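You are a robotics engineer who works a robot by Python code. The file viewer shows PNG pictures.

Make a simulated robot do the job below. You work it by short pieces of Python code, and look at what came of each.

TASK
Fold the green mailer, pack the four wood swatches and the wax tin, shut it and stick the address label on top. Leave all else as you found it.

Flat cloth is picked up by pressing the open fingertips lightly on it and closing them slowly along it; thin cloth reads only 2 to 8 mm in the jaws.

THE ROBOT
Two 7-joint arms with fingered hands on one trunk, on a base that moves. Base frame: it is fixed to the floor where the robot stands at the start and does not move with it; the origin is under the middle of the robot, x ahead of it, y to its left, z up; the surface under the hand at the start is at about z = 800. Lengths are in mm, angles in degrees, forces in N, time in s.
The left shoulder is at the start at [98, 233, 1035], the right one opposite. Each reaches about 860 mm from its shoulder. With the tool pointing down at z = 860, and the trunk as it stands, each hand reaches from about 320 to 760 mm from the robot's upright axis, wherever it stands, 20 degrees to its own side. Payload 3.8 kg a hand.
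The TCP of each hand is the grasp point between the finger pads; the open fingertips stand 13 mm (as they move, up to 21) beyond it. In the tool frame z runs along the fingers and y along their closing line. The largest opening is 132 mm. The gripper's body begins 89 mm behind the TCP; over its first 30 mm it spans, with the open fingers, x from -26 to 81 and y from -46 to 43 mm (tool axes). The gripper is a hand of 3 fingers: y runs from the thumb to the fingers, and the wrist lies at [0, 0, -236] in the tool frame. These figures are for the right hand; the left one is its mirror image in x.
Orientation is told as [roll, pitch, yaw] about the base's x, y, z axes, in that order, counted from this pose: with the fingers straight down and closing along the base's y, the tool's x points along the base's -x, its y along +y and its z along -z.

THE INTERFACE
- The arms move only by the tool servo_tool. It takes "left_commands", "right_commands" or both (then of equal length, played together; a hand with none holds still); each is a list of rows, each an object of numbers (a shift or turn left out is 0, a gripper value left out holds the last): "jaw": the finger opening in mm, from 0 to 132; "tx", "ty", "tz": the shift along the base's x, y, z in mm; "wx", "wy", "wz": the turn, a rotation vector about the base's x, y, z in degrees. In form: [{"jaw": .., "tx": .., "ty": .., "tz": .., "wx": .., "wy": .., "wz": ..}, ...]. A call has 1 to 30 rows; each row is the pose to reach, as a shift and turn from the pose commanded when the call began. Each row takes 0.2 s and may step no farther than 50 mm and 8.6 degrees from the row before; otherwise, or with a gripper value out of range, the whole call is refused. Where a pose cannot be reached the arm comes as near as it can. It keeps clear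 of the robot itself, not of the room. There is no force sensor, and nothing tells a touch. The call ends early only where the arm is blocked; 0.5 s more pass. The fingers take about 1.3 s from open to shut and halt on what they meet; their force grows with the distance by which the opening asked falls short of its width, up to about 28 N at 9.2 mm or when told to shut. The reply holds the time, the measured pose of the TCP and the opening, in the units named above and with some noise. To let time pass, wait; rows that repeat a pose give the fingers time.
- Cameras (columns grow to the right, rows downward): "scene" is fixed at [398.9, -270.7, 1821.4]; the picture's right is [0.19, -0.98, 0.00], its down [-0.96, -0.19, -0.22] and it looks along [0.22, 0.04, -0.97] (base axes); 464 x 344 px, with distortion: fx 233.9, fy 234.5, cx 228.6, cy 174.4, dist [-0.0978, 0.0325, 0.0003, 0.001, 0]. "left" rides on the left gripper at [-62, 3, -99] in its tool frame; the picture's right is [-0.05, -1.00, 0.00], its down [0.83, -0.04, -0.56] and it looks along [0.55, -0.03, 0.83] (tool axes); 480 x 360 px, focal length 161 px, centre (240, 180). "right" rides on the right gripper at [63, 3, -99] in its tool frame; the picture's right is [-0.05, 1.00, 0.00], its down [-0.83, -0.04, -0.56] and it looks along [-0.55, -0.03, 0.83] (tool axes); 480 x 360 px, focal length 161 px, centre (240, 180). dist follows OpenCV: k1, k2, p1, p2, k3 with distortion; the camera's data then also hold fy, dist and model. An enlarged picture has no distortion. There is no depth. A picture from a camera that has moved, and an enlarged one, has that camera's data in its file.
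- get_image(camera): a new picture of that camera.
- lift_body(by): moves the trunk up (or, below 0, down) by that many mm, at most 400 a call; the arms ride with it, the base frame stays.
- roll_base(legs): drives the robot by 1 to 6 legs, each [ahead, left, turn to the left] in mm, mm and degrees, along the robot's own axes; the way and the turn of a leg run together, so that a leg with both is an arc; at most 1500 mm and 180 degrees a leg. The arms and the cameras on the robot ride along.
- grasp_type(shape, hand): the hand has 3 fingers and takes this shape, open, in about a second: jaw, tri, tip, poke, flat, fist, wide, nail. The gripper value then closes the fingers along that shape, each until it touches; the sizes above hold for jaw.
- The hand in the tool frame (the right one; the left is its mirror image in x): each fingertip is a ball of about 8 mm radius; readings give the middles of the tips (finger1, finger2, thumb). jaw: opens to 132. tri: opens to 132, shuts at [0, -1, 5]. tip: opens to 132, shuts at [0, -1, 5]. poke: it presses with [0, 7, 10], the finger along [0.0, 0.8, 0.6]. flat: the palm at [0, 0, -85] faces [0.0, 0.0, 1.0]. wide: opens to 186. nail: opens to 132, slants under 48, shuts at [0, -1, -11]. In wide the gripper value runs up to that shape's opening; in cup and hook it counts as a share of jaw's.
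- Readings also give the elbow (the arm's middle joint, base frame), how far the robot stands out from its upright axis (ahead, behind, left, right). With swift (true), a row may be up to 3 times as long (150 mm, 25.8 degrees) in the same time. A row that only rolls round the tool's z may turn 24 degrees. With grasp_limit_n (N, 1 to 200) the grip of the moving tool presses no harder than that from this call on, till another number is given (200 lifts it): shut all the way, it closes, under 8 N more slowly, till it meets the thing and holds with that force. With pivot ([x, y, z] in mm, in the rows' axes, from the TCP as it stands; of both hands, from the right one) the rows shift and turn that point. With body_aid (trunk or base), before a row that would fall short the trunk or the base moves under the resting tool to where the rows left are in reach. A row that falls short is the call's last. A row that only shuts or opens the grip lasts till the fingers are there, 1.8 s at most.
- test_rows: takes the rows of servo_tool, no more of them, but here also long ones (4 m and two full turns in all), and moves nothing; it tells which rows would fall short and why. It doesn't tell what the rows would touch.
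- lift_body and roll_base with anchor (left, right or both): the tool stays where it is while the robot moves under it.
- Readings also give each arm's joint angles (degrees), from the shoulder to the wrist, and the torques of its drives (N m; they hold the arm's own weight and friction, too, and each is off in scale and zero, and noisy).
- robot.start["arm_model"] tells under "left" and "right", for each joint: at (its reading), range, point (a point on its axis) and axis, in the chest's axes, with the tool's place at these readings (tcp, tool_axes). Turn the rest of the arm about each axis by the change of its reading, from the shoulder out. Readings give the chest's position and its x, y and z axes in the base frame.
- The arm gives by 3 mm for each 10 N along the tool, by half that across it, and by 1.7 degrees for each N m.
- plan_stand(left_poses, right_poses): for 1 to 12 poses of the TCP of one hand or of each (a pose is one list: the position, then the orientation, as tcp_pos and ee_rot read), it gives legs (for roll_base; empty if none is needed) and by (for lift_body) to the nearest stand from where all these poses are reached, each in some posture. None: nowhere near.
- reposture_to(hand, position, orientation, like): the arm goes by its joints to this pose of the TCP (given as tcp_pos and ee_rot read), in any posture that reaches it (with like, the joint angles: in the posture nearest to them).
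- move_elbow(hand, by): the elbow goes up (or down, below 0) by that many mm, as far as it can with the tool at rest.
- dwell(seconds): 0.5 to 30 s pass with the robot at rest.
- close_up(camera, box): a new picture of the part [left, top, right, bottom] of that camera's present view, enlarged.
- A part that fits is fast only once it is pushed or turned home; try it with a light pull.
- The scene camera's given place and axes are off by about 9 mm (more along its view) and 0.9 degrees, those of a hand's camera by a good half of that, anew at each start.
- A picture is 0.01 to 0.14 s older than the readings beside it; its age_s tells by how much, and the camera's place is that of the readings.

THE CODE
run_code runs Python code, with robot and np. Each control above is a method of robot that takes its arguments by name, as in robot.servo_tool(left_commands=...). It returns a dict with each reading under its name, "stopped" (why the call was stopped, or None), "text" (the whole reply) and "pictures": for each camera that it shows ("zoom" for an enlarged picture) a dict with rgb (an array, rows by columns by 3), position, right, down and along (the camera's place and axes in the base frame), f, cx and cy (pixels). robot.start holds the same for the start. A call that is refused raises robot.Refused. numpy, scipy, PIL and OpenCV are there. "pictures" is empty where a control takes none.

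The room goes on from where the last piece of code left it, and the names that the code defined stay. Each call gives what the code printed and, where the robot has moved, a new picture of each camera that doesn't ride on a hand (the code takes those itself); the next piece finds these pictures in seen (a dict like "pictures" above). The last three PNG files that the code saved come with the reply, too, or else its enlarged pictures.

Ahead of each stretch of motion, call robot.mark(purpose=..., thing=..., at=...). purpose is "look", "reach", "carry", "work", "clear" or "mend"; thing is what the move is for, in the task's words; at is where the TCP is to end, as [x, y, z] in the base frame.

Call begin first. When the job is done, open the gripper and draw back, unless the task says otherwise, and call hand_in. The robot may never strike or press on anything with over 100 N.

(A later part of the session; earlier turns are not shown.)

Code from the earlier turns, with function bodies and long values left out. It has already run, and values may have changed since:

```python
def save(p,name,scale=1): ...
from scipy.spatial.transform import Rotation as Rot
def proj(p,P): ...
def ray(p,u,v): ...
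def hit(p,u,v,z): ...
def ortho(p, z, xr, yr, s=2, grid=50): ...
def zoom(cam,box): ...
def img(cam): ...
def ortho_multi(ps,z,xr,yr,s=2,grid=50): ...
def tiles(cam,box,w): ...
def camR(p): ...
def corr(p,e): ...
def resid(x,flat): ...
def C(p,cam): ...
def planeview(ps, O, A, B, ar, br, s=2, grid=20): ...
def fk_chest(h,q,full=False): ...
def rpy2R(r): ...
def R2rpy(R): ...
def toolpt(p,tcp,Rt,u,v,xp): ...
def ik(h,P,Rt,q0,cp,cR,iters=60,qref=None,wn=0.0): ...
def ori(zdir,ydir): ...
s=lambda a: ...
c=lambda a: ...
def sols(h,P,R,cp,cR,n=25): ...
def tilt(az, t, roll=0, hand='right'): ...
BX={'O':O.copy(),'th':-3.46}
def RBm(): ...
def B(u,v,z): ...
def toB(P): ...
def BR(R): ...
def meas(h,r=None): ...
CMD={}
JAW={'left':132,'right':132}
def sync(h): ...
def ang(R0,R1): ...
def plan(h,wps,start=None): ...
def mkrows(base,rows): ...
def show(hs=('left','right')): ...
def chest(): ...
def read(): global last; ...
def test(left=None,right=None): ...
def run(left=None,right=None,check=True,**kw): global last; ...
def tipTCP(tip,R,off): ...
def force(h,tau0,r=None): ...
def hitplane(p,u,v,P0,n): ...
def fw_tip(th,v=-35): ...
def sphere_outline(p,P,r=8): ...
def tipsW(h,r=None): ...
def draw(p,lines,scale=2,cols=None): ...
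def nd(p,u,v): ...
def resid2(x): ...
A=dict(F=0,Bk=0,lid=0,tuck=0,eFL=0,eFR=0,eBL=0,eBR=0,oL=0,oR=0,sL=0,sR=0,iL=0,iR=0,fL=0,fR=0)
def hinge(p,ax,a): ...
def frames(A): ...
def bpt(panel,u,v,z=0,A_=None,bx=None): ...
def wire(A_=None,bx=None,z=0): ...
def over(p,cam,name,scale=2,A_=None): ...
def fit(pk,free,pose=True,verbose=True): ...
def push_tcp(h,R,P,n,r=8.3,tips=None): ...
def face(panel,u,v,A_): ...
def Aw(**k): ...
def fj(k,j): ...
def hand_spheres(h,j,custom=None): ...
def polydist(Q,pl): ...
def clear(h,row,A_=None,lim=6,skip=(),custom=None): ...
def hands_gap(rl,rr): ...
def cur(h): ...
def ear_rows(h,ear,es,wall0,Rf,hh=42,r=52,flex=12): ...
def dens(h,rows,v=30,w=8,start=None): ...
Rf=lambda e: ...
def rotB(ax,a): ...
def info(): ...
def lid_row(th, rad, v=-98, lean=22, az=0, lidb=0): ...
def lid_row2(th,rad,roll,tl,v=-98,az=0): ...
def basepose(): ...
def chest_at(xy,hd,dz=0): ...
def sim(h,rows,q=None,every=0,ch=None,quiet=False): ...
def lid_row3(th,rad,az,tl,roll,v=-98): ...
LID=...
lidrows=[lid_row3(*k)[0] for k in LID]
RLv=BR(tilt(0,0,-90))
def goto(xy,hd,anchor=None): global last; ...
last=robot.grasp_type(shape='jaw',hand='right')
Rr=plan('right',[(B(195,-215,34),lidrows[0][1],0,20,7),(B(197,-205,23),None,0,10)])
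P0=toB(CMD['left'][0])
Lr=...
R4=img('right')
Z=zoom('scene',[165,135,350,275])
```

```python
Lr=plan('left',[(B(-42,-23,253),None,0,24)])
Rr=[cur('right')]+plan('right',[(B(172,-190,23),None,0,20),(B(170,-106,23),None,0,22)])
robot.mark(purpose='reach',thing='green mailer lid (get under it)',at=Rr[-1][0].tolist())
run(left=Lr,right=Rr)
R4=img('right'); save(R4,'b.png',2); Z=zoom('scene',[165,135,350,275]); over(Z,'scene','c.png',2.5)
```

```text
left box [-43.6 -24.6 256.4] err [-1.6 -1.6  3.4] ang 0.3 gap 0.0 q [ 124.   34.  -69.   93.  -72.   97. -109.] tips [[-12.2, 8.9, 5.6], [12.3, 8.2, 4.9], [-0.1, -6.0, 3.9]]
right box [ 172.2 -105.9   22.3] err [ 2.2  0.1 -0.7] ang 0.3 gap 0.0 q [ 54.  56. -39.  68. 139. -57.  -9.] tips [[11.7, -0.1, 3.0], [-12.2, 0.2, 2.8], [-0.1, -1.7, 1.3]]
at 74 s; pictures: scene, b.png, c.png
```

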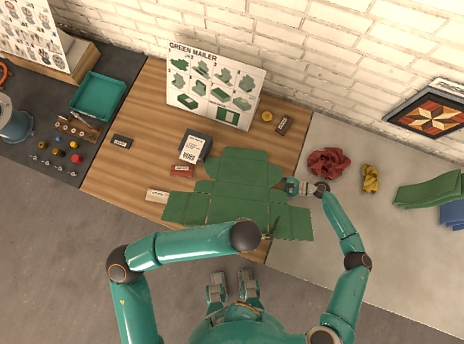

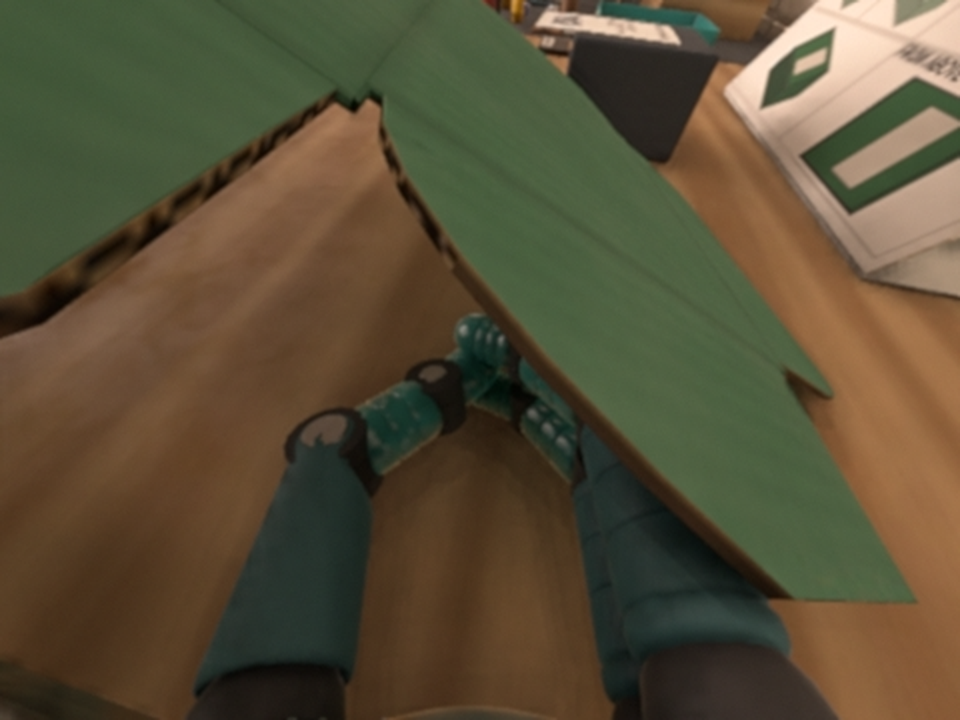

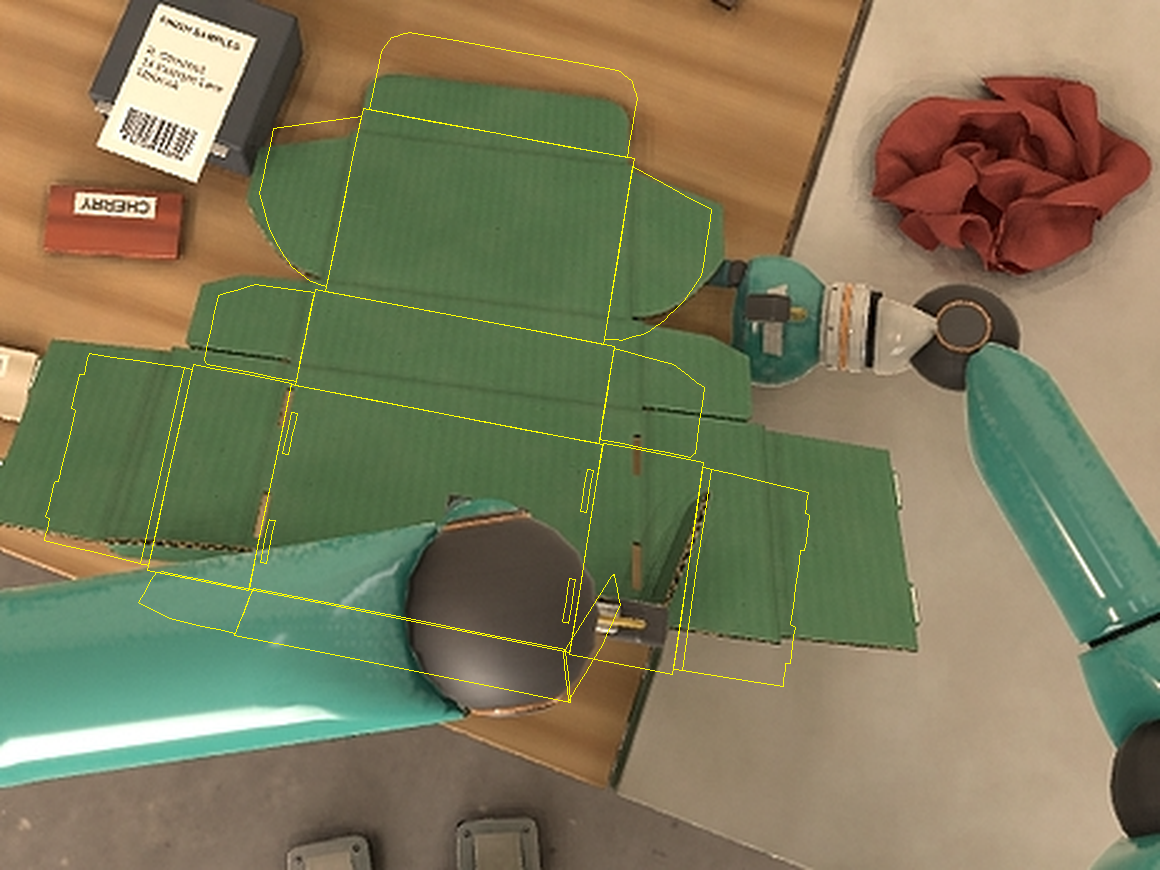

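```python
BX['O']=B(-10,-25,0)
RLv2=BR(tilt(0,0,-92))
Lr=plan('left',[(B(-62,-10,170),RLv2,0,28),(B(-78,-14,75),None,0,25),(B(-81,-15,45),None,0,12),(B(-81,-15,38),None,0,5)])
r30=lid_row3(30,118,95,76,-18)[0]
Rr=[cur('right')]*3+plan('right',[(r30[0],r30[1],0,5,2)])
print(len(Lr),len(Rr))
robot.mark(purpose='carry',thing='green mailer (set its front down)',at=Lr[-1][0].tolist())
run(left=Lr,right=Rr)
R4=img('right'); A.update(Bk=12); over(R4,'right','b.png'); Z=zoom('scene',[165,135,315,270]); over(Z,'scene','c.png',2.5); over(img('left'),'left','a.png')
```

```text
13 10
left box [-81.  -15.9  41. ] err [-0.  -0.9  3. ] ang 0.3 gap 0.0 q [107.  29. -84. 108. -94.  80. -98.] tips [[-11.8, 7.7, 4.1], [11.8, 6.3, 4.0], [0.7, -8.1, 5.9]]
right box [ 185.9 -104.2   36.9] err [ 0.6 -1.4 -1.9] ang 0.2 gap 0.0 q [ 53.  54. -33.  60. 142. -68. -24.] tips [[11.7, -0.1, 3.0], [-12.2, 0.2, 2.8], [-0.1, -1.7, 1.3]]
at 77 s; pictures: scene, b.png, c.png, a.png
```

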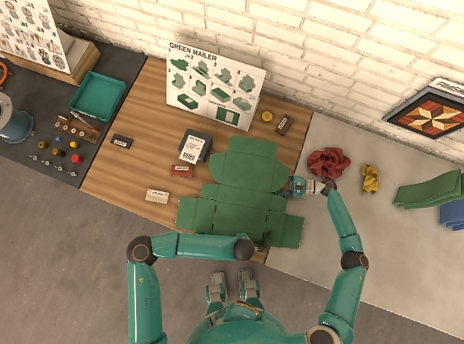

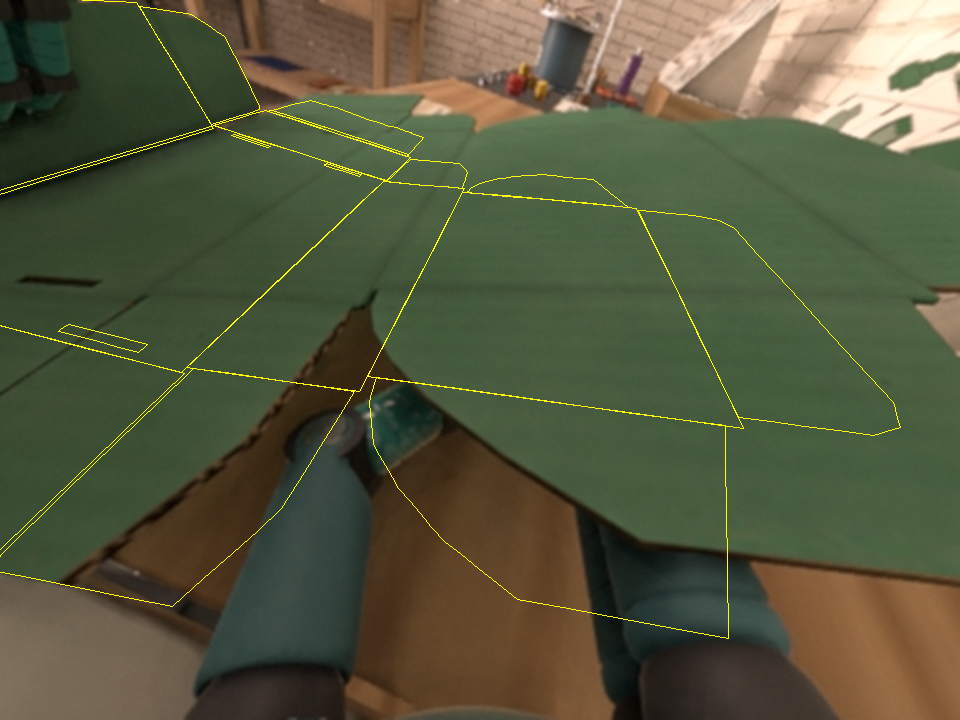

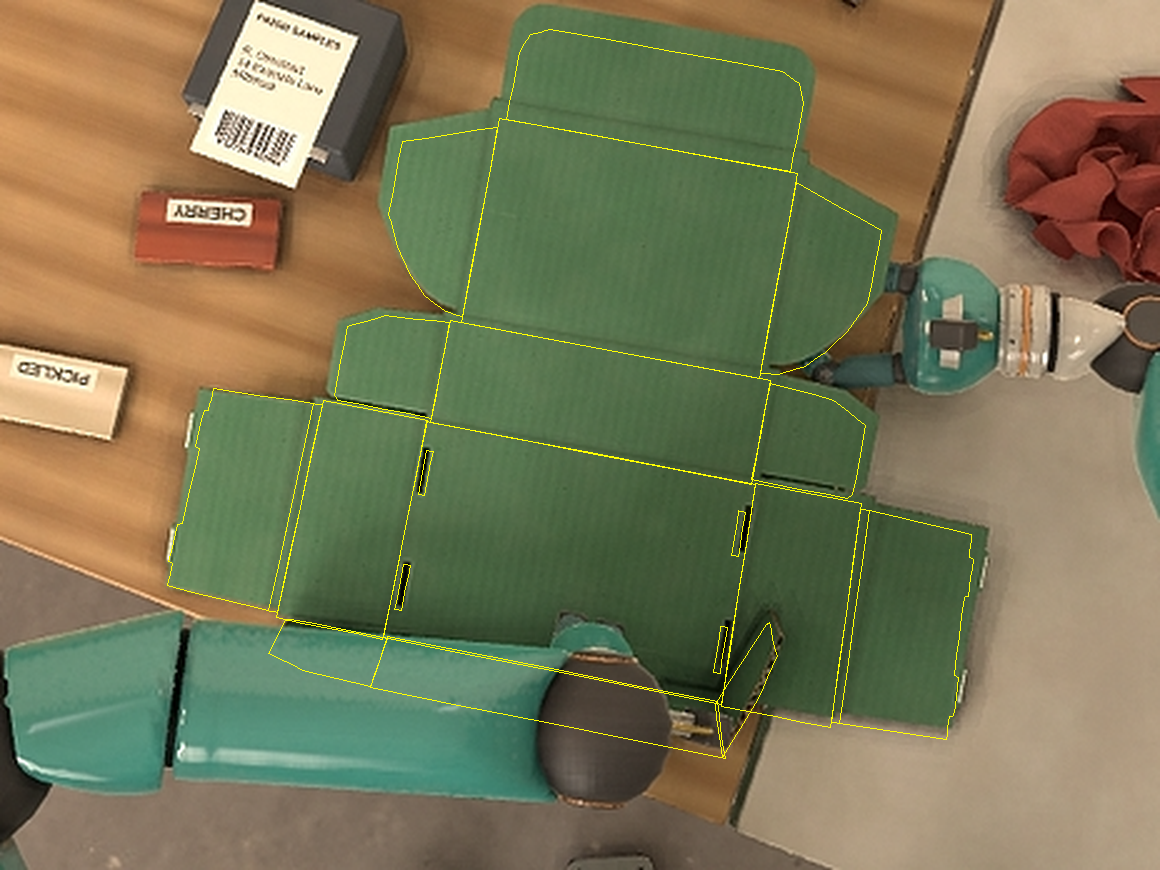

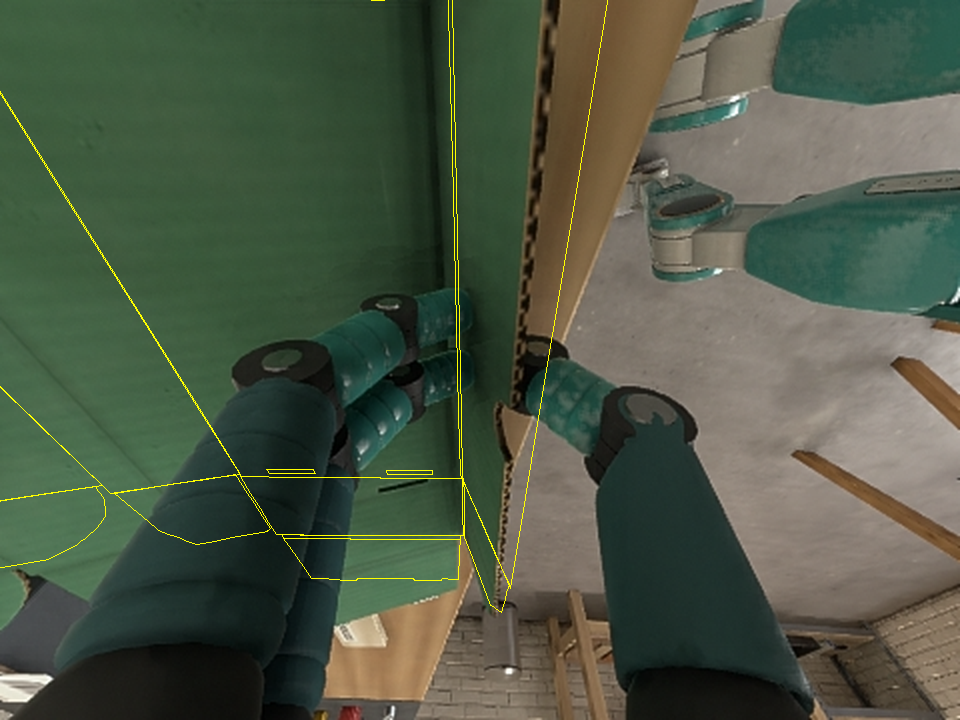

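```python
BX['O']=B(4,-1,0)
def Ltip(u,v,z,t,j):
    R=BR(tilt(0,t,-91)); return (B(u,v,z)-R@np.array([0,np.interp(j,[5,60,132],[10,37.5,74]),5.]),R,j)
Lr=[(CMD['left'][0],CMD['left'][1],25)]*2+[Ltip(-55,-15,36,3,55),Ltip(-45,-15,36,6,80),Ltip(-36,-15,35,9,105),Ltip(-28,-15,34,12,132),Ltip(-24,-15,32,14,132),Ltip(-21,-15,25,17,132),Ltip(-20,-15,17,19,132),Ltip(-20,-15,10,20,132),Ltip(-20,-15,3,20,132),Ltip(-20,-15,-3,20,132)]
print([clear('left',r_,Aw(F=72),lim=3) for r_ in Lr])
robot.mark(purpose='work',thing='green mailer (hold its base down)',at=Lr[-1][0].tolist())
tL0=last['left_joint torques']
run(left=Lr,grasp_limit_n=200); print(force('left',tL0)); print(toB(tipsW('left')).round(1))
R4=img('right'); A.update(Bk=30); over(R4,'right','b.png'); Z=zoom('scene',[165,135,315,270]); over(Z,'scene','c.png',2.5); F1=img('left'); over(F1,'left','a.png')
```

```text
[{}, {}, {}, {}, {}, {'table': ('thtip', -1.2)}, {'table': ('thtip', -8.3)}, {'table': ('thtip', -22.8)}, {'table': ('thtip', -35.8)}, {'base': ('f1tip', 1.9), 'table': ('thtip', -45.2)}, {'base': ('f1tip', -5.1), 'F': ('f1_1', -1.1), 'table': ('thtip', -52.2)}, {'base': ('f2tip', -7.9), 'F': ('f1_1', -6.7), 'table': ('thtip', -58.2)}]
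left box [-93.9 -17.1 -15.5] err [-2.6 -3.4  8.1] ang 2.3 gap 131.5 q [ 103.   26.  -96.  122. -129.   80.  -72.] tips [[-12.0, 79.6, 2.9], [12.0, 79.4, 2.8], [0.2, -74.6, 3.5]]
[ 0.6  2.2 17.2]
[[ -19.2  -29.8   12. ]
 [ -19.2   -5.8   12.1]
 [-161.6  -16.1  -47. ]]
at 81 s; pictures: scene, b.png, c.png, a.png
```

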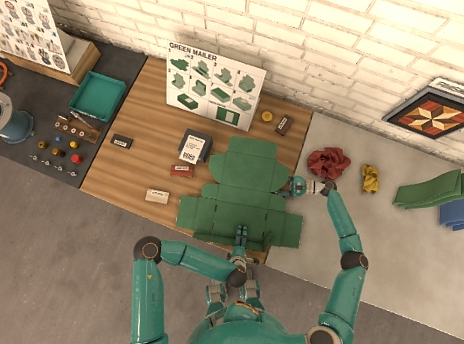

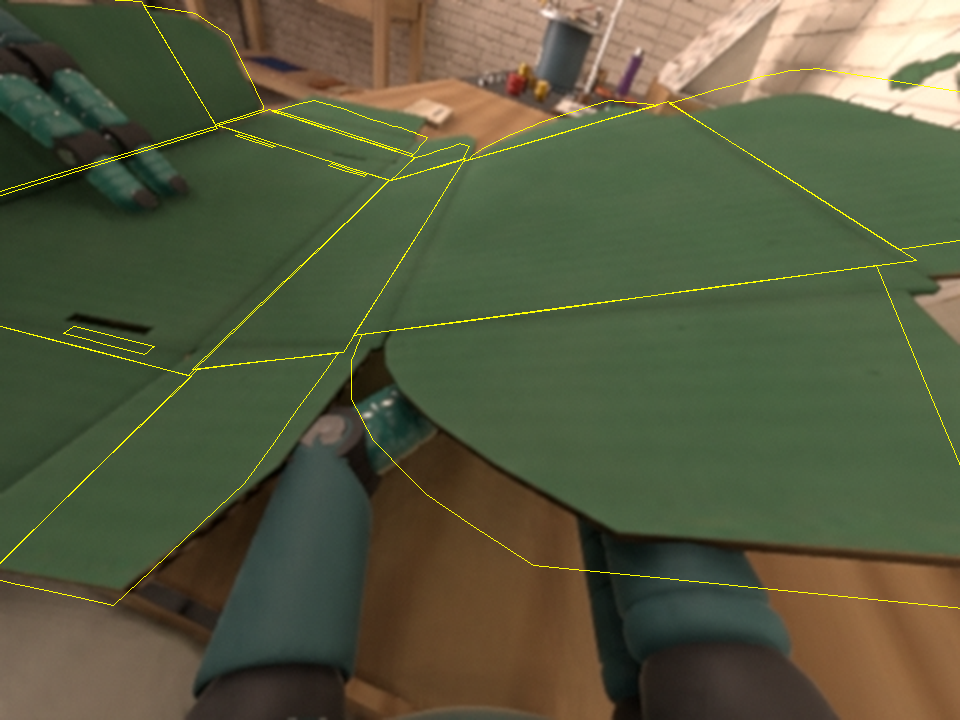

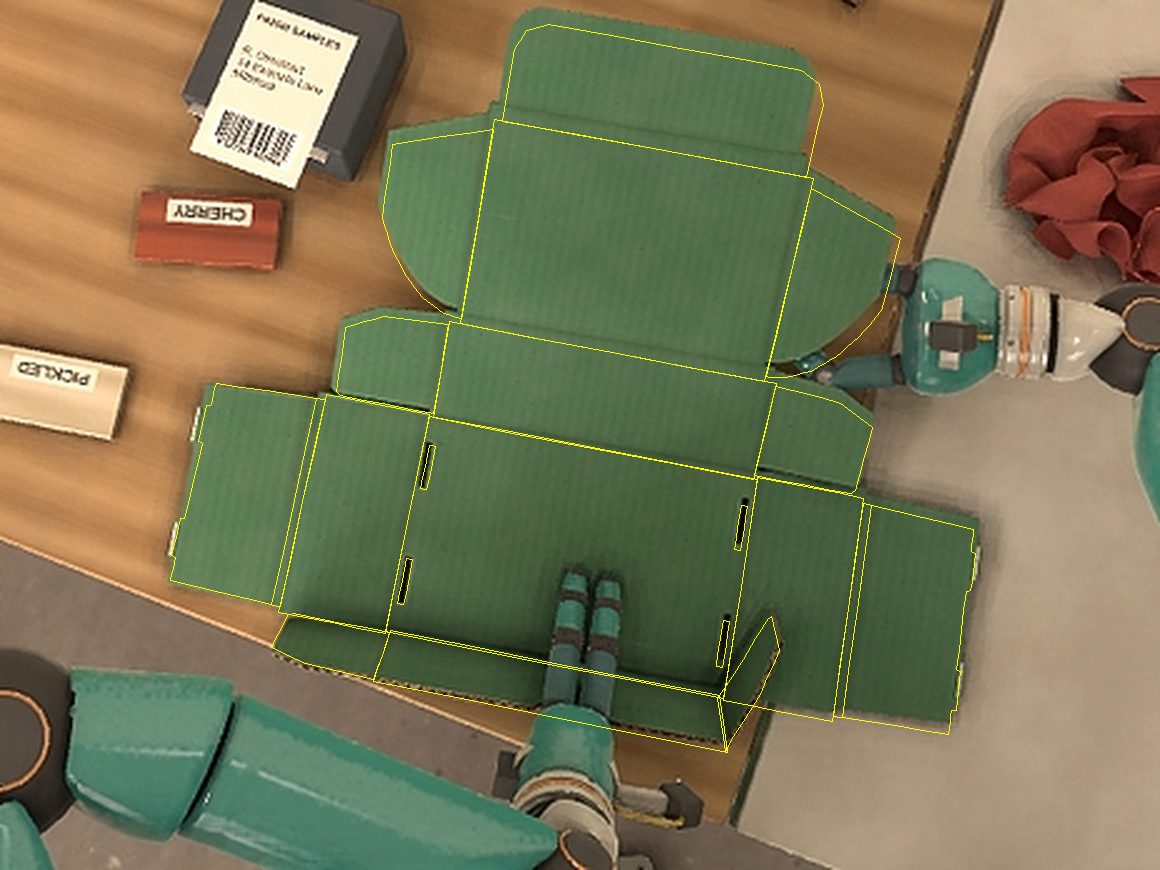

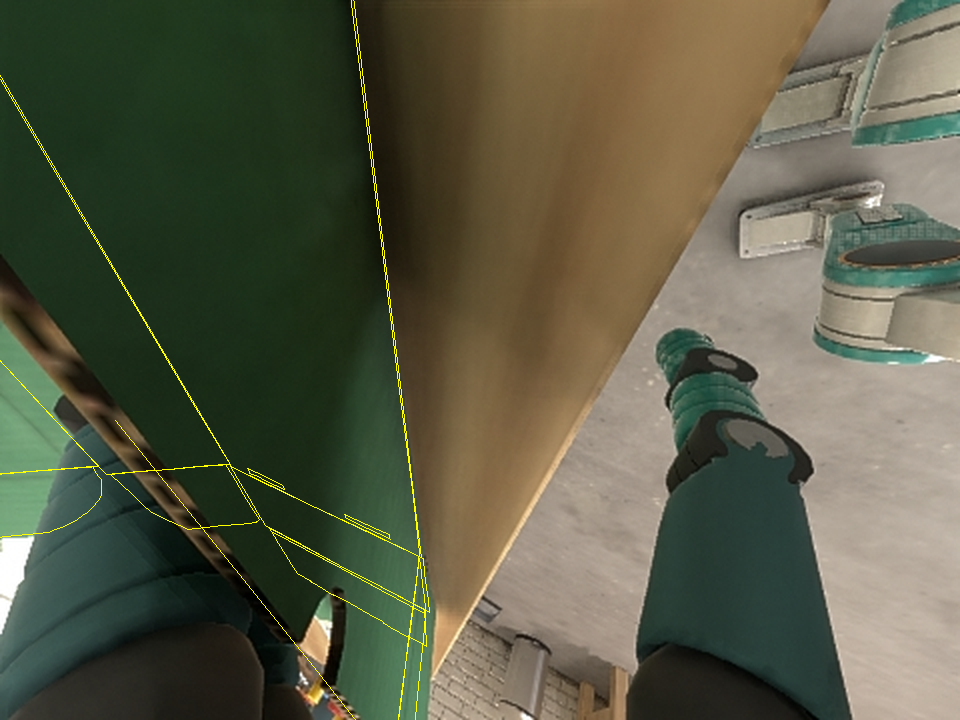

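```python
BX['O']=B(2,0,0)
Lr=plan('left',[Ltip(-21,-15,-4,14,132)+(10,2)])
lidrows=[lid_row3(*k)[0] for k in LID]
Rr=[cur('right')]*2+dens('right',lidrows[2:7],14,6)
robot.mark(purpose='work',thing='green mailer back wall',at=lidrows[-1][0].tolist())
run(left=Lr,right=Rr); print(force('left',tL0)); print(toB(tipsW('left')).round(1))
R4=img('right'); A.update(Bk=102); over(R4,'right','b.png'); Z=zoom('scene',[165,150,315,285]); over(Z,'scene','c.png',2.5)
```

```text
left box [-94.2 -16.  -10. ] err [-0.2 -2.3  7. ] ang 1.9 gap 131.4 q [ 104.   27.  -93.  118. -120.   77.  -79.] tips [[-11.6, 74.4, 3.5], [12.0, 74.0, 4.7], [0.2, -74.6, 3.5]]
right box [ 80.4 -97.2  70. ] err [ 1.7 -1.1  8.4] ang 0.8 gap 0.0 q [ 49.  52. -22.  74. 129. -84. -76.] tips [[11.7, 2.8, 4.4], [-12.2, -0.7, 3.5], [-0.1, 0.0, 1.1]]
[ 2.6 -1.2 11.4]
[[ -21.9  -28.9    7. ]
 [ -21.5   -5.3    5.8]
 [-164.9  -14.5  -33.8]]
at 86 s; pictures: scene, b.png, c.png
```

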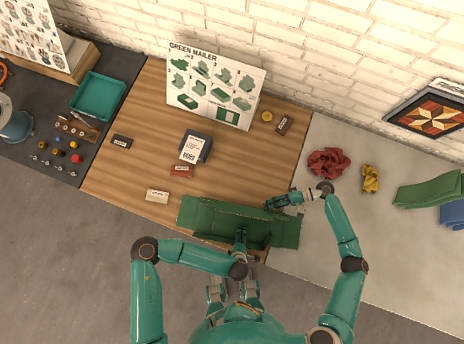

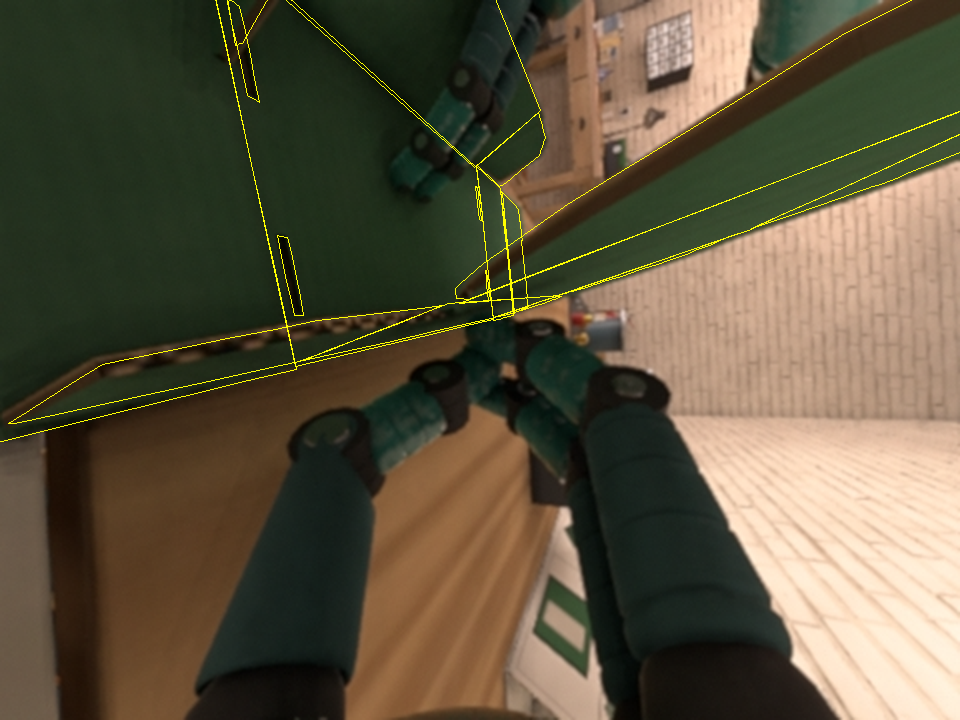

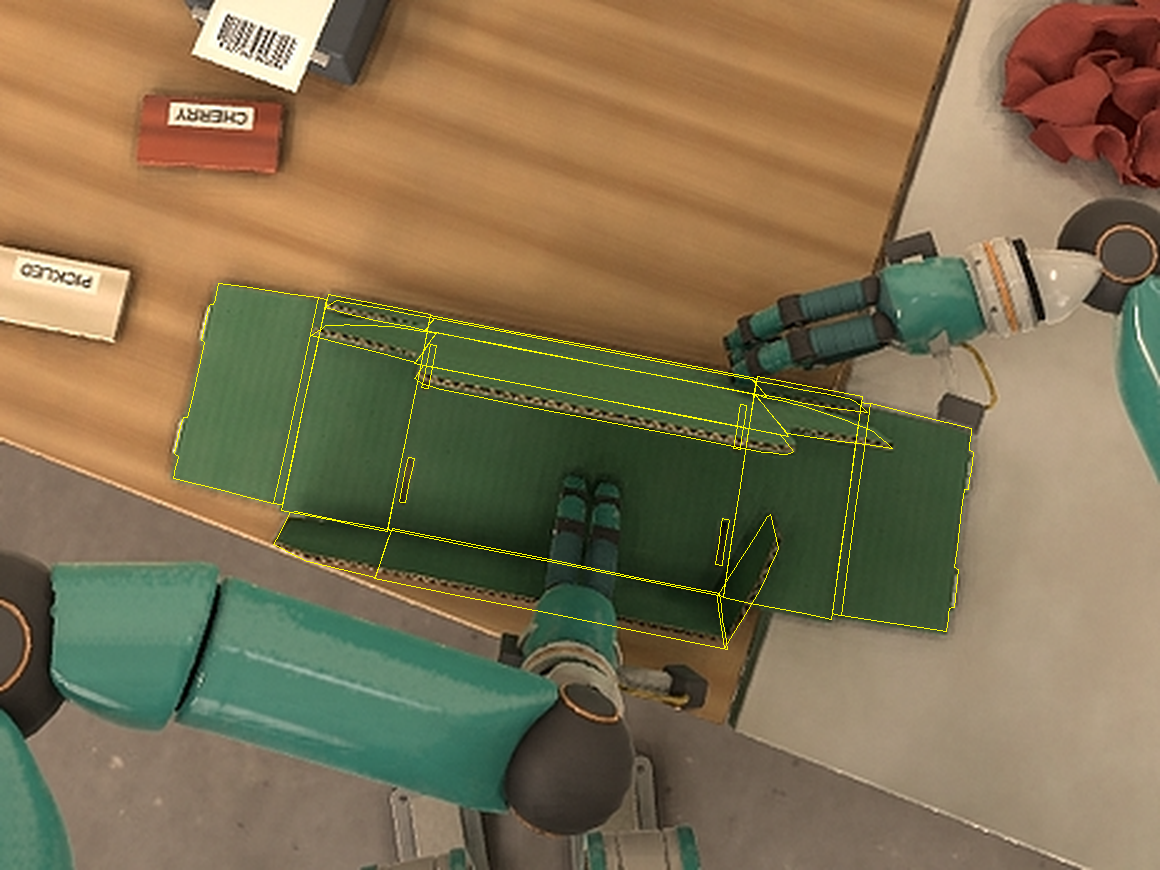

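```python
Lr=plan('left',[Ltip(-21,-15,0,20,132)+(5,1.5)])
rws=[lid_row3(*k)[0] for k in [(120,60,115,65,-85),(132,60,113,60,-88),(140,60,112,58,-90)]]
Rr=dens('right',rws,9,5)
run(left=Lr,right=Rr); print(force('left',tL0)); print(toB(tipsW('right')).round(1))
R4=img('right'); A.update(Bk=136); over(R4,'right','b.png'); Z=zoom('scene',[165,170,315,290]); over(Z,'scene','c.png',2.5)
```

```text
left box [-92.7 -16.5 -14.1] err [-0.4 -2.8  6.5] ang 1.4 gap 130.9 q [ 103.   26.  -96.  121. -128.   78.  -74.] tips [[-12.0, 72.0, 6.1], [11.9, 71.8, 6.0], [0.2, -74.6, 3.5]]
right box [ 46.5 -95.4  50.5] err [0.9 0.5 4. ] ang 0.3 gap 0.0 q [ 44.  59. -24.  94. 117. -72. -74.] tips [[12.5, 1.0, 4.7], [-13.0, -0.4, 3.4], [0.6, -0.6, 1.0]]
[-0.5  0.7 10.2]
[[ 33.2 -95.9  48.8]
 [ 57.5 -88.1  48.4]
 [ 45.7 -95.1  49.5]]
at 92 s; pictures: scene, b.png, c.png
```

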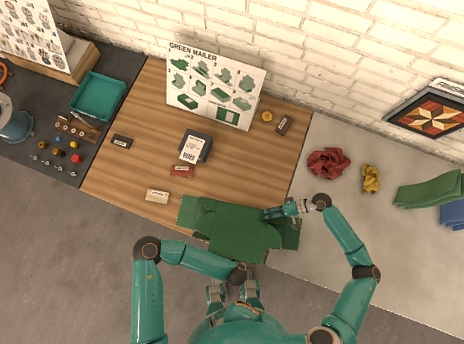

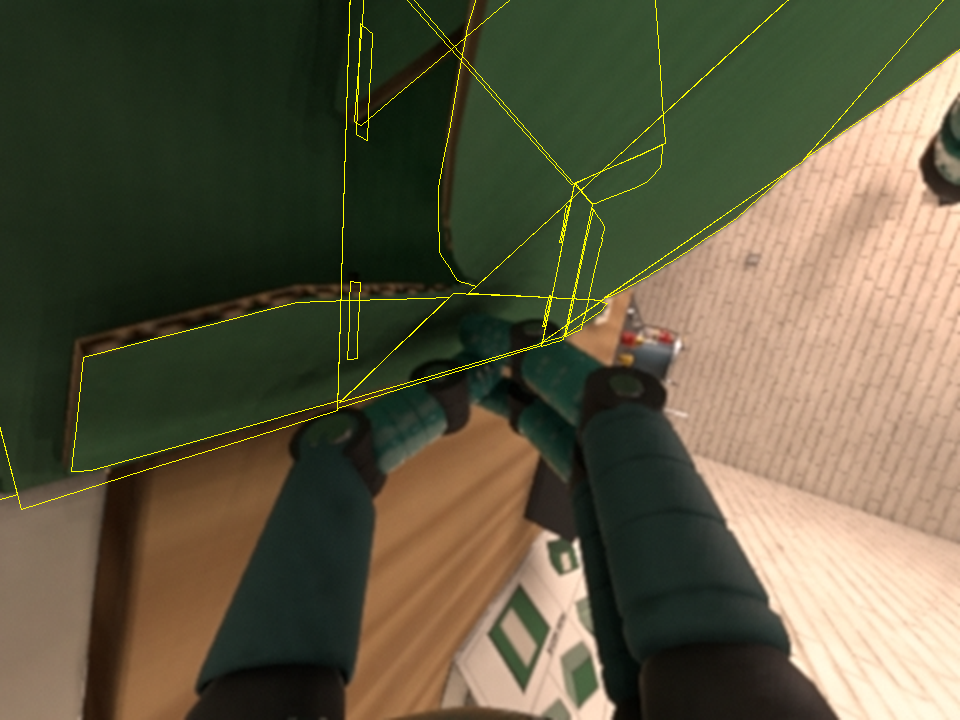

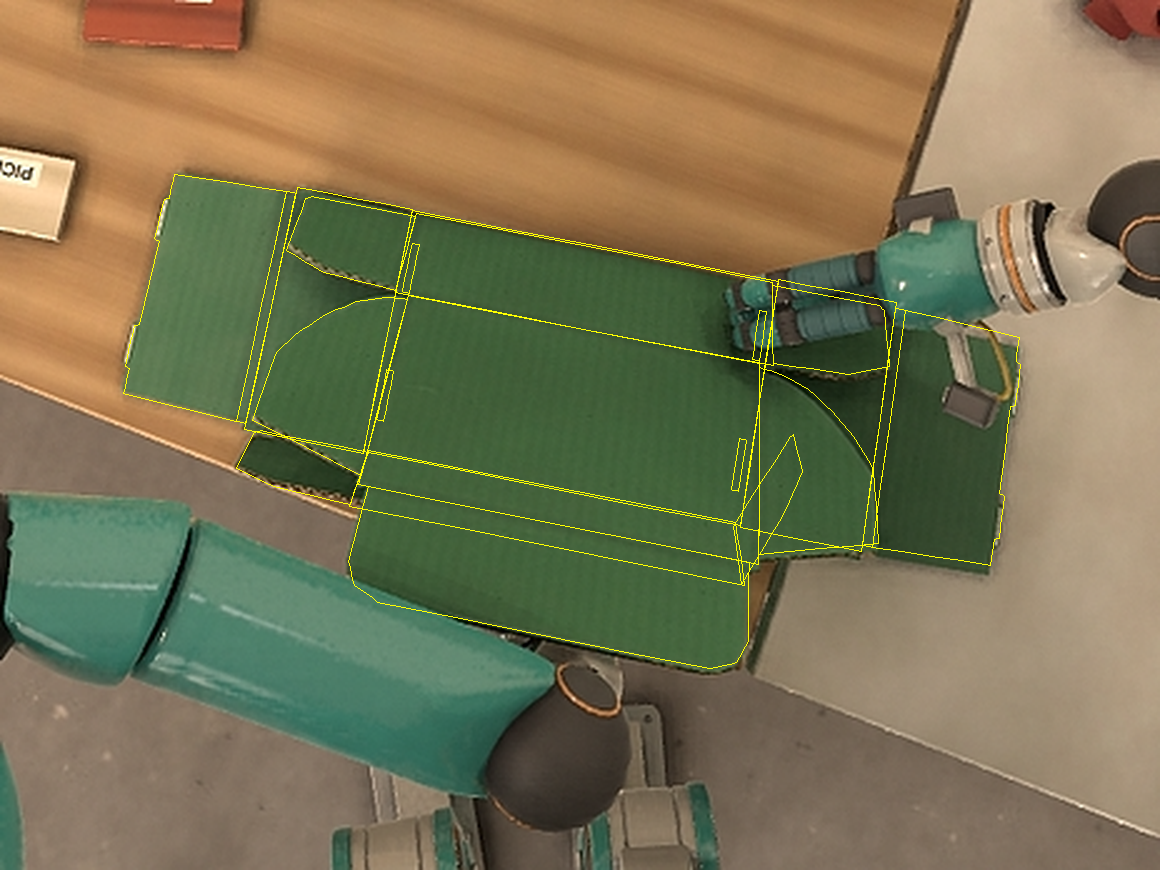

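```python
last=robot.dwell(seconds=8); print(toB(tipsW('right')).round(1))
rws=[lid_row3(*k)[0] for k in [(120,60,115,62,-88),(100,60,118,62,-85),(80,60,122,62,-80),(62,64,125,62,-75)]]
for rw,t in zip(rws,(120,100,80,65)): print(clear('right',rw,Aw(Bk=t),lim=4))
Rr=dens('right',rws,13,5)
Lr=[cur('left')]*2+plan('left',[Ltip(-21,-15,-7,13,132)+(5,1.5)])
run(left=Lr,right=Rr); print(force('left',tL0))
R4=img('right'); A.update(Bk=72); over(R4,'right','b.png'); Z=zoom('scene',[165,150,315,285]); over(Z,'scene','c.png',2.5)
```

```text
[[ 32.8 -96.   48.5]
 [ 55.9 -88.6  48.1]
 [ 45.5 -94.8  49.4]]
{'Bk': ('f1tip', 0.6)}
{'Bk': ('f1tip', 0.3), 'lid': ('f1_3', 3.6)}
{'Bk': ('f1tip', 0.1), 'lid': ('f1_2', 0.3), 'fR': ('f1_2', 0.8)}
{'Bk': ('f1_3', 1.8), 'lid': ('f1_2', -1.1), 'fR': ('f1_1', -1.8)}
left box [-94.6 -15.8 -10.8] err [-0.3 -2.1  8. ] ang 2.8 gap 130.9 q [ 104.   27.  -94.  118. -119.   76.  -80.] tips [[-12.7, 74.6, 5.8], [11.7, 74.9, 4.9], [0.2, -74.6, 3.5]]
right box [122.9 -96.2  49.4] err [-1.4 -1.6  0.4] ang 0.2 gap 0.0 q [ 66.  47. -31.  51. 119. -98. -82.] tips [[11.3, -0.5, 2.7], [-11.7, -0.5, 3.3], [0.3, -0.2, 1.1]]
[-1.  -0.2 17.6]
at 107 s; pictures: scene, b.png, c.png
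```

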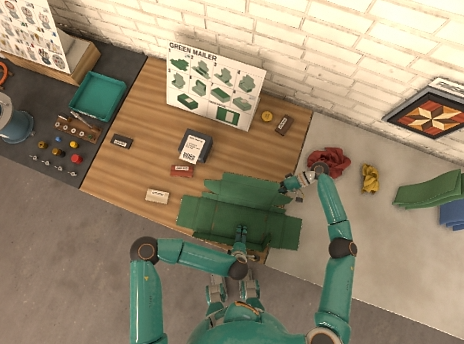

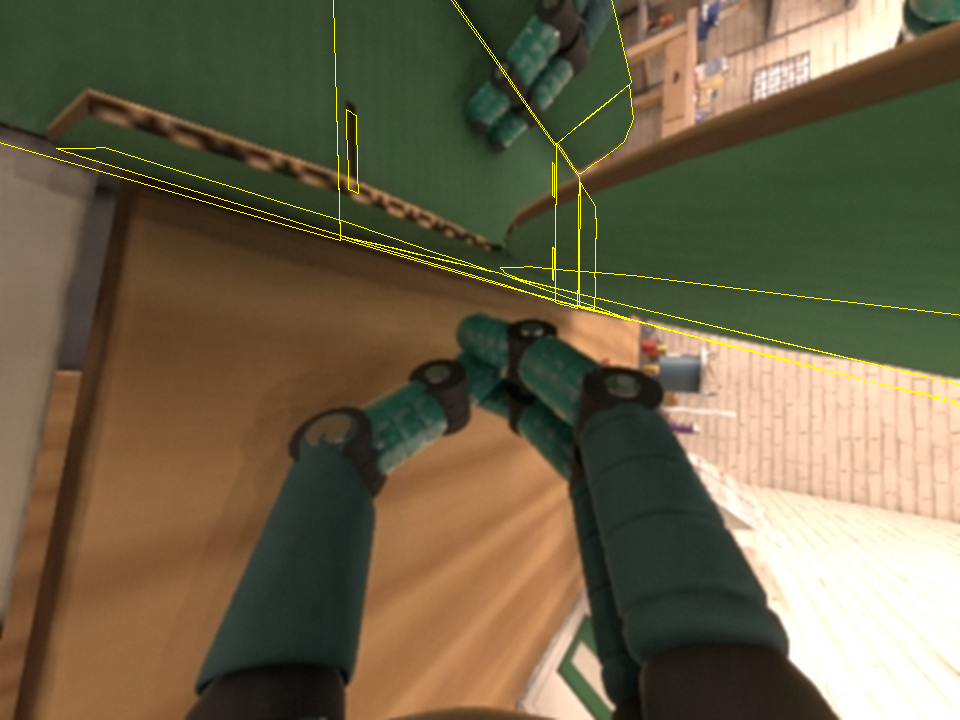

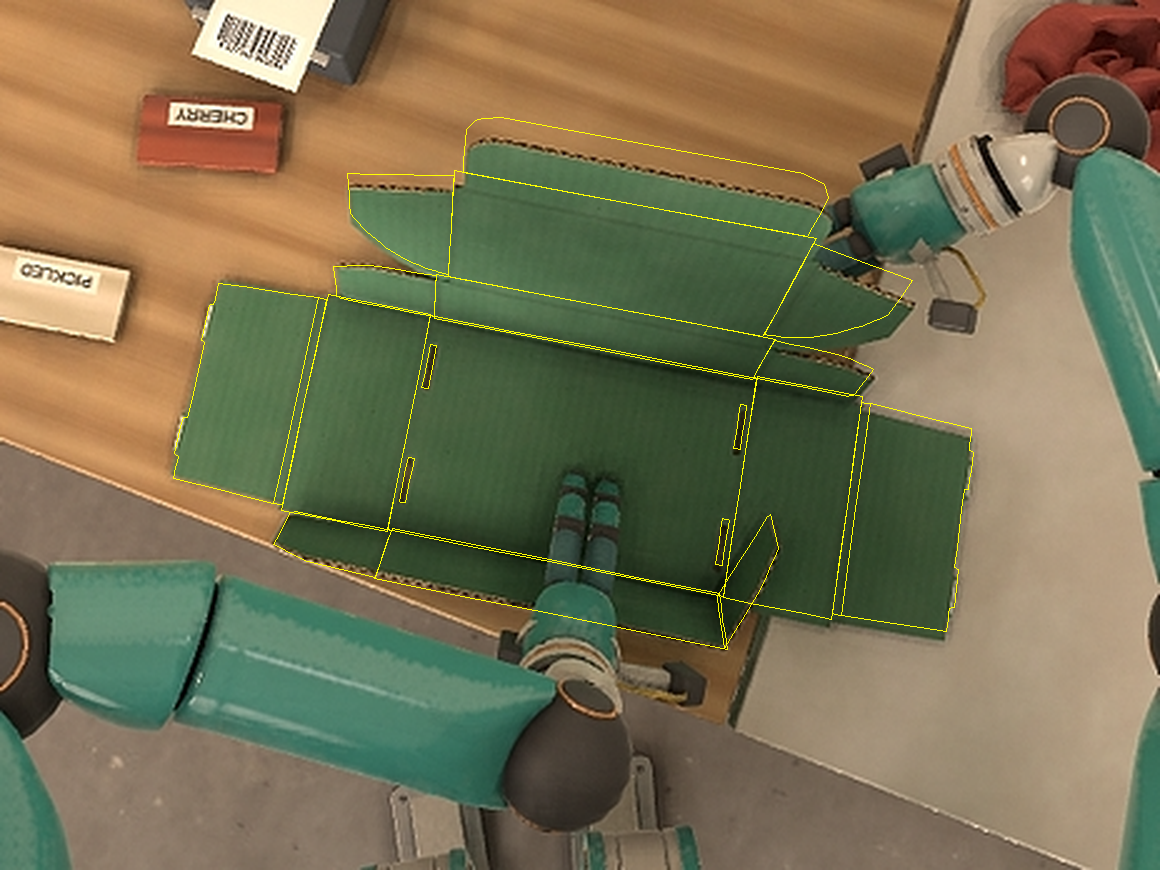

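```python
fit([(Z,'scene','iL',68.2,266,219,283,2.5),(Z,'scene','iL',-68.2,266,174,478,2.5),(Z,'scene','iR',68.2,-266,970,434,2.5),(Z,'scene','iR',-68.2,-266,945,640,2.5),
(Z,'scene','fL',262,168,351,187,2.5),(Z,'scene','fR',262,-168,914,303,2.5),(Z,'scene','eBR',128.5,-182,873,376,2.5),(Z,'scene','eBL',128.5,182,335,267,2.5),(Z,'scene','eFL',-128.5,182,276,544,2.5)],['Bk','lid','F'])
def Rhand(az,tl,roll,h='right'):
    return tilt(az,tl,az-180)@Rot.from_euler('z',roll,degrees=True).as_matrix()
es=[-14,0,15,30,45,60,75,90,105,120,132,143]
for name,Rf in [('a',lambda e: Rhand(np.interp(e,[0,90,143],[130,85,50]),np.interp(e,[0,90,143],[62,55,50]),np.interp(e,[0,90,143],[-75,-40,-10]))),
                ('b',lambda e: Rhand(np.interp(e,[0,90,143],[130,85,45]),np.interp(e,[0,90,143],[62,50,42]),np.interp(e,[0,90,143],[-75,-70,-60])))]:
    rows,As=ear_rows('right','eBR',es,75,Rf,flex=6,hh=40)
    for e,rw,A_ in zip(es,rows,As): print(e,toB(rw[0]).round(0),clear('right',rw,A_),hands_gap(cur('left'),rw))
    sim('right',dens('right',rows),every=4)
```

```text
shift [-2.3 -0.5 -0.6] {'Bk': np.float64(73.4), 'lid': np.float64(2.6), 'F': np.float64(69.5)} res [1.4 0.2 1.7 0.7 2.4 1.1 1.  0.7 1.7]
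-14 [ 117. -156.   30.] {'eBR': ('f1_2', -0.3)} ('f1tip', 'f1tip', 170)
0 [ 105. -160.   33.] {'eBR': ('f1tip', -0.0)} ('f1_3', 'f1tip', 166)
15 [  91. -163.   36.] {'eBR': ('f1tip', 0.0)} ('f1_2', 'f1tip', 158)
30 [  77. -163.   38.] {'eBR': ('f1tip', 0.0)} ('f1_2', 'f1tip', 148)
45 [  64. -159.   40.] {'eBR': ('f1tip', 0.0)} ('f1_2', 'f1tip', 137)
60 [  53. -152.   42.] {'eBR': ('f1tip', 0.0)} ('f1_2', 'f1tip', 125)
75 [  45. -142.   44.] {'eBR': ('f1tip', 0.0)} ('f1_2', 'f1tip', 113)
90 [  40. -130.   46.] {'eBR': ('f1tip', -0.0)} ('f1_2', 'f1tip', 101)
105 [  38. -118.   46.] {'eBR': ('f1tip', 0.0)} ('f1_2', 'f1tip', 91)
120 [  39. -104.   47.] {'eBR': ('f1tip', 0.0), 'eFR': ('th_1', 5.3)} ('f1_2', 'f1tip', 85)
132 [ 42. -94.  46.] {'eBR': ('f1tip', 0.1)} ('f1_1', 'th_1', 69)
143 [ 46. -85.  44.] {'eBR': ('f1tip', 0.0)} ('f1_1', 'th_1', 56)
0 [  66.   48.  -32.   49.  120. -100.  -85.] 0.0 15
4 [ 57.  55. -30.  61. 123. -97. -82.] 0.0 18
8 [ 40.  63. -20.  86. 123. -77. -54.] 0.0 38
12 [ 27.  66. -13. 105. 114. -59. -24.] 0.0 39
16 [ 22.  69. -14. 120.  95. -42.  14.] 0.0 24
20 [ 22.  67. -16. 129.  65. -42.  61.] 0.0 15
24 [ 24.  51. -15. 135.  39. -62.  94.] 0.0 9
right n 26 worst err, margin [0.  8.6] end q [ 25.  47. -16. 135.  34. -67. 100.]
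-14 [ 117. -156.   30.] {'eBR': ('f1_2', -0.3)} ('f1tip', 'f1tip', 170)
0 [ 105. -160.   33.] {'eBR': ('f1tip', -0.0)} ('f1_3', 'f1tip', 166)
15 [  91. -163.   37.] {'eBR': ('f1tip', -0.1)} ('f1_2', 'f1tip', 158)
30 [  77. -161.   40.] {'eBR': ('f1tip', -0.1)} ('f1_2', 'f1tip', 148)
45 [  65. -157.   42.] {'eBR': ('f1tip', -0.2)} ('f1_2', 'f1tip', 137)
60 [  54. -150.   45.] {'eBR': ('f1tip', -0.2)} ('f1_2', 'f1tip', 125)
75 [  47. -140.   48.] {'eBR': ('f1tip', -0.2)} ('f1_2', 'f1tip', 112)
90 [  42. -128.   50.] {'eBR': ('f1tip', -0.3)} ('f1_2', 'f1tip', 100)
105 [  41. -115.   52.] {'eBR': ('f1tip', -0.3)} ('f1_2', 'f1tip', 89)
120 [  42. -103.   52.] {'eBR': ('f1tip', -0.2)} ('cam', 'cam', 76)
132 [ 46. -92.  51.] {'eBR': ('f1tip', -0.2)} ('palm', 'cam', 73)
143 [ 51. -84.  50.] {'eBR': ('f1tip', -0.2)} ('palm', 'cam', 66)
0 [  66.   48.  -32.   49.  120. -100.  -85.] 0.0 15
4 [ 57.  55. -30.  61. 123. -97. -84.] 0.0 18
8 [ 40.  63. -20.  88. 121. -77. -64.] 0.0 38
12 [ 29.  67. -13. 107. 110. -60. -41.] 0.0 37
16 [ 27.  71. -17. 123.  86. -46.  -3.] 0.0 21
20 [ 32.  63. -21. 134.  50. -60.  47.] 0.0 10
right n 24 worst err, margin [0.  8.8] end q [ 38.  55. -26. 135.  37. -76.  66.]
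at 107 s; pictures: none, as the robot has not moved
```

```python
es=[-14,0,14,28,42,56,70,84,98,112,124,134,142,147]
Rf=lambda e: Rhand(np.interp(e,[0,90,143],[128,88,58]),np.interp(e,[0,90,143],[62,52,42]),np.interp(e,[0,90,143],[-72,-42,-22]))
rows,As=ear_rows('right','eBR',es,73.5,Rf,flex=4,hh=30,r=53)
for e,rw,A_ in zip(es,rows,As): print(e,toB(rw[0]).round(0),clear('right',rw,A_),hands_gap(cur('left'),rw))
Rr=dens('right',rows,25); print([clear('right',r_) for r_ in Rr[:4]])
robot.mark(purpose='work',thing='green mailer back right ear',at=Rr[-1][0].tolist())
run(right=Rr)
A.update(eBR=143,Bk=70); Z=zoom('scene',[215,180,305,255]); over(Z,'scene','c.png',2.5); over(img('right'),'right','b.png')
```

```text
-14 [ 115. -158.   19.] {'eBR': ('f1_2', -0.2), 'table': ('th_1', -0.2)} ('f1tip', 'f1tip', 168)
0 [ 103. -162.   23.] {'eBR': ('f1tip', 0.0), 'table': ('th_1', 3.4)} ('f1tip', 'f1tip', 164)
14 [  91. -164.   26.] {'eBR': ('f1tip', 0.0)} ('f1_3', 'f1tip', 158)
28 [  78. -164.   28.] {'eBR': ('f1tip', 0.0)} ('f1_2', 'f1tip', 149)
42 [  65. -161.   31.] {'eBR': ('f1tip', 0.0)} ('f1_2', 'f1tip', 138)
56 [  55. -154.   33.] {'eBR': ('f1tip', -0.0)} ('f1_2', 'f1tip', 127)
70 [  46. -146.   35.] {'eBR': ('f1tip', -0.0)} ('f1_2', 'f1tip', 114)
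84 [  40. -135.   37.] {'eBR': ('f1tip', -0.1)} ('f1_2', 'f1tip', 103)
98 [  37. -123.   39.] {'eBR': ('f1tip', -0.1)} ('f1_2', 'f1tip', 91)
112 [  36. -111.   39.] {'eBR': ('f1tip', -0.1)} ('f1_2', 'f1tip', 82)
124 [  38. -101.   39.] {'eBR': ('f1tip', -0.1)} ('f1_2', 'f1tip', 77)
134 [ 41. -92.  38.] {'eBR': ('f1tip', -0.2)} ('f1_1', 'th_1', 73)
142 [ 44. -86.  37.] {'eBR': ('f1tip', -0.2)} ('f1_1', 'th_1', 64)
147 [ 47. -82.  36.] {'eBR': ('f1tip', -0.2)} ('f1_1', 'th_1', 61)
[{}, {}, {'table': ('th_1', -0.2)}, {'eBR': ('f1_2', -0.1), 'table': ('th_1', 3.4)}]
right box [ 46.  -82.6  35.4] err [-1.2 -0.7 -1. ] ang 0.2 gap 0.0 q [ 42.  67. -35. 131.  48. -57.  96.] tips [[12.4, -1.3, 2.6], [-11.7, -0.5, 3.3], [0.3, -0.2, 1.1]]
at 116 s; pictures: scene, c.png, b.png
```

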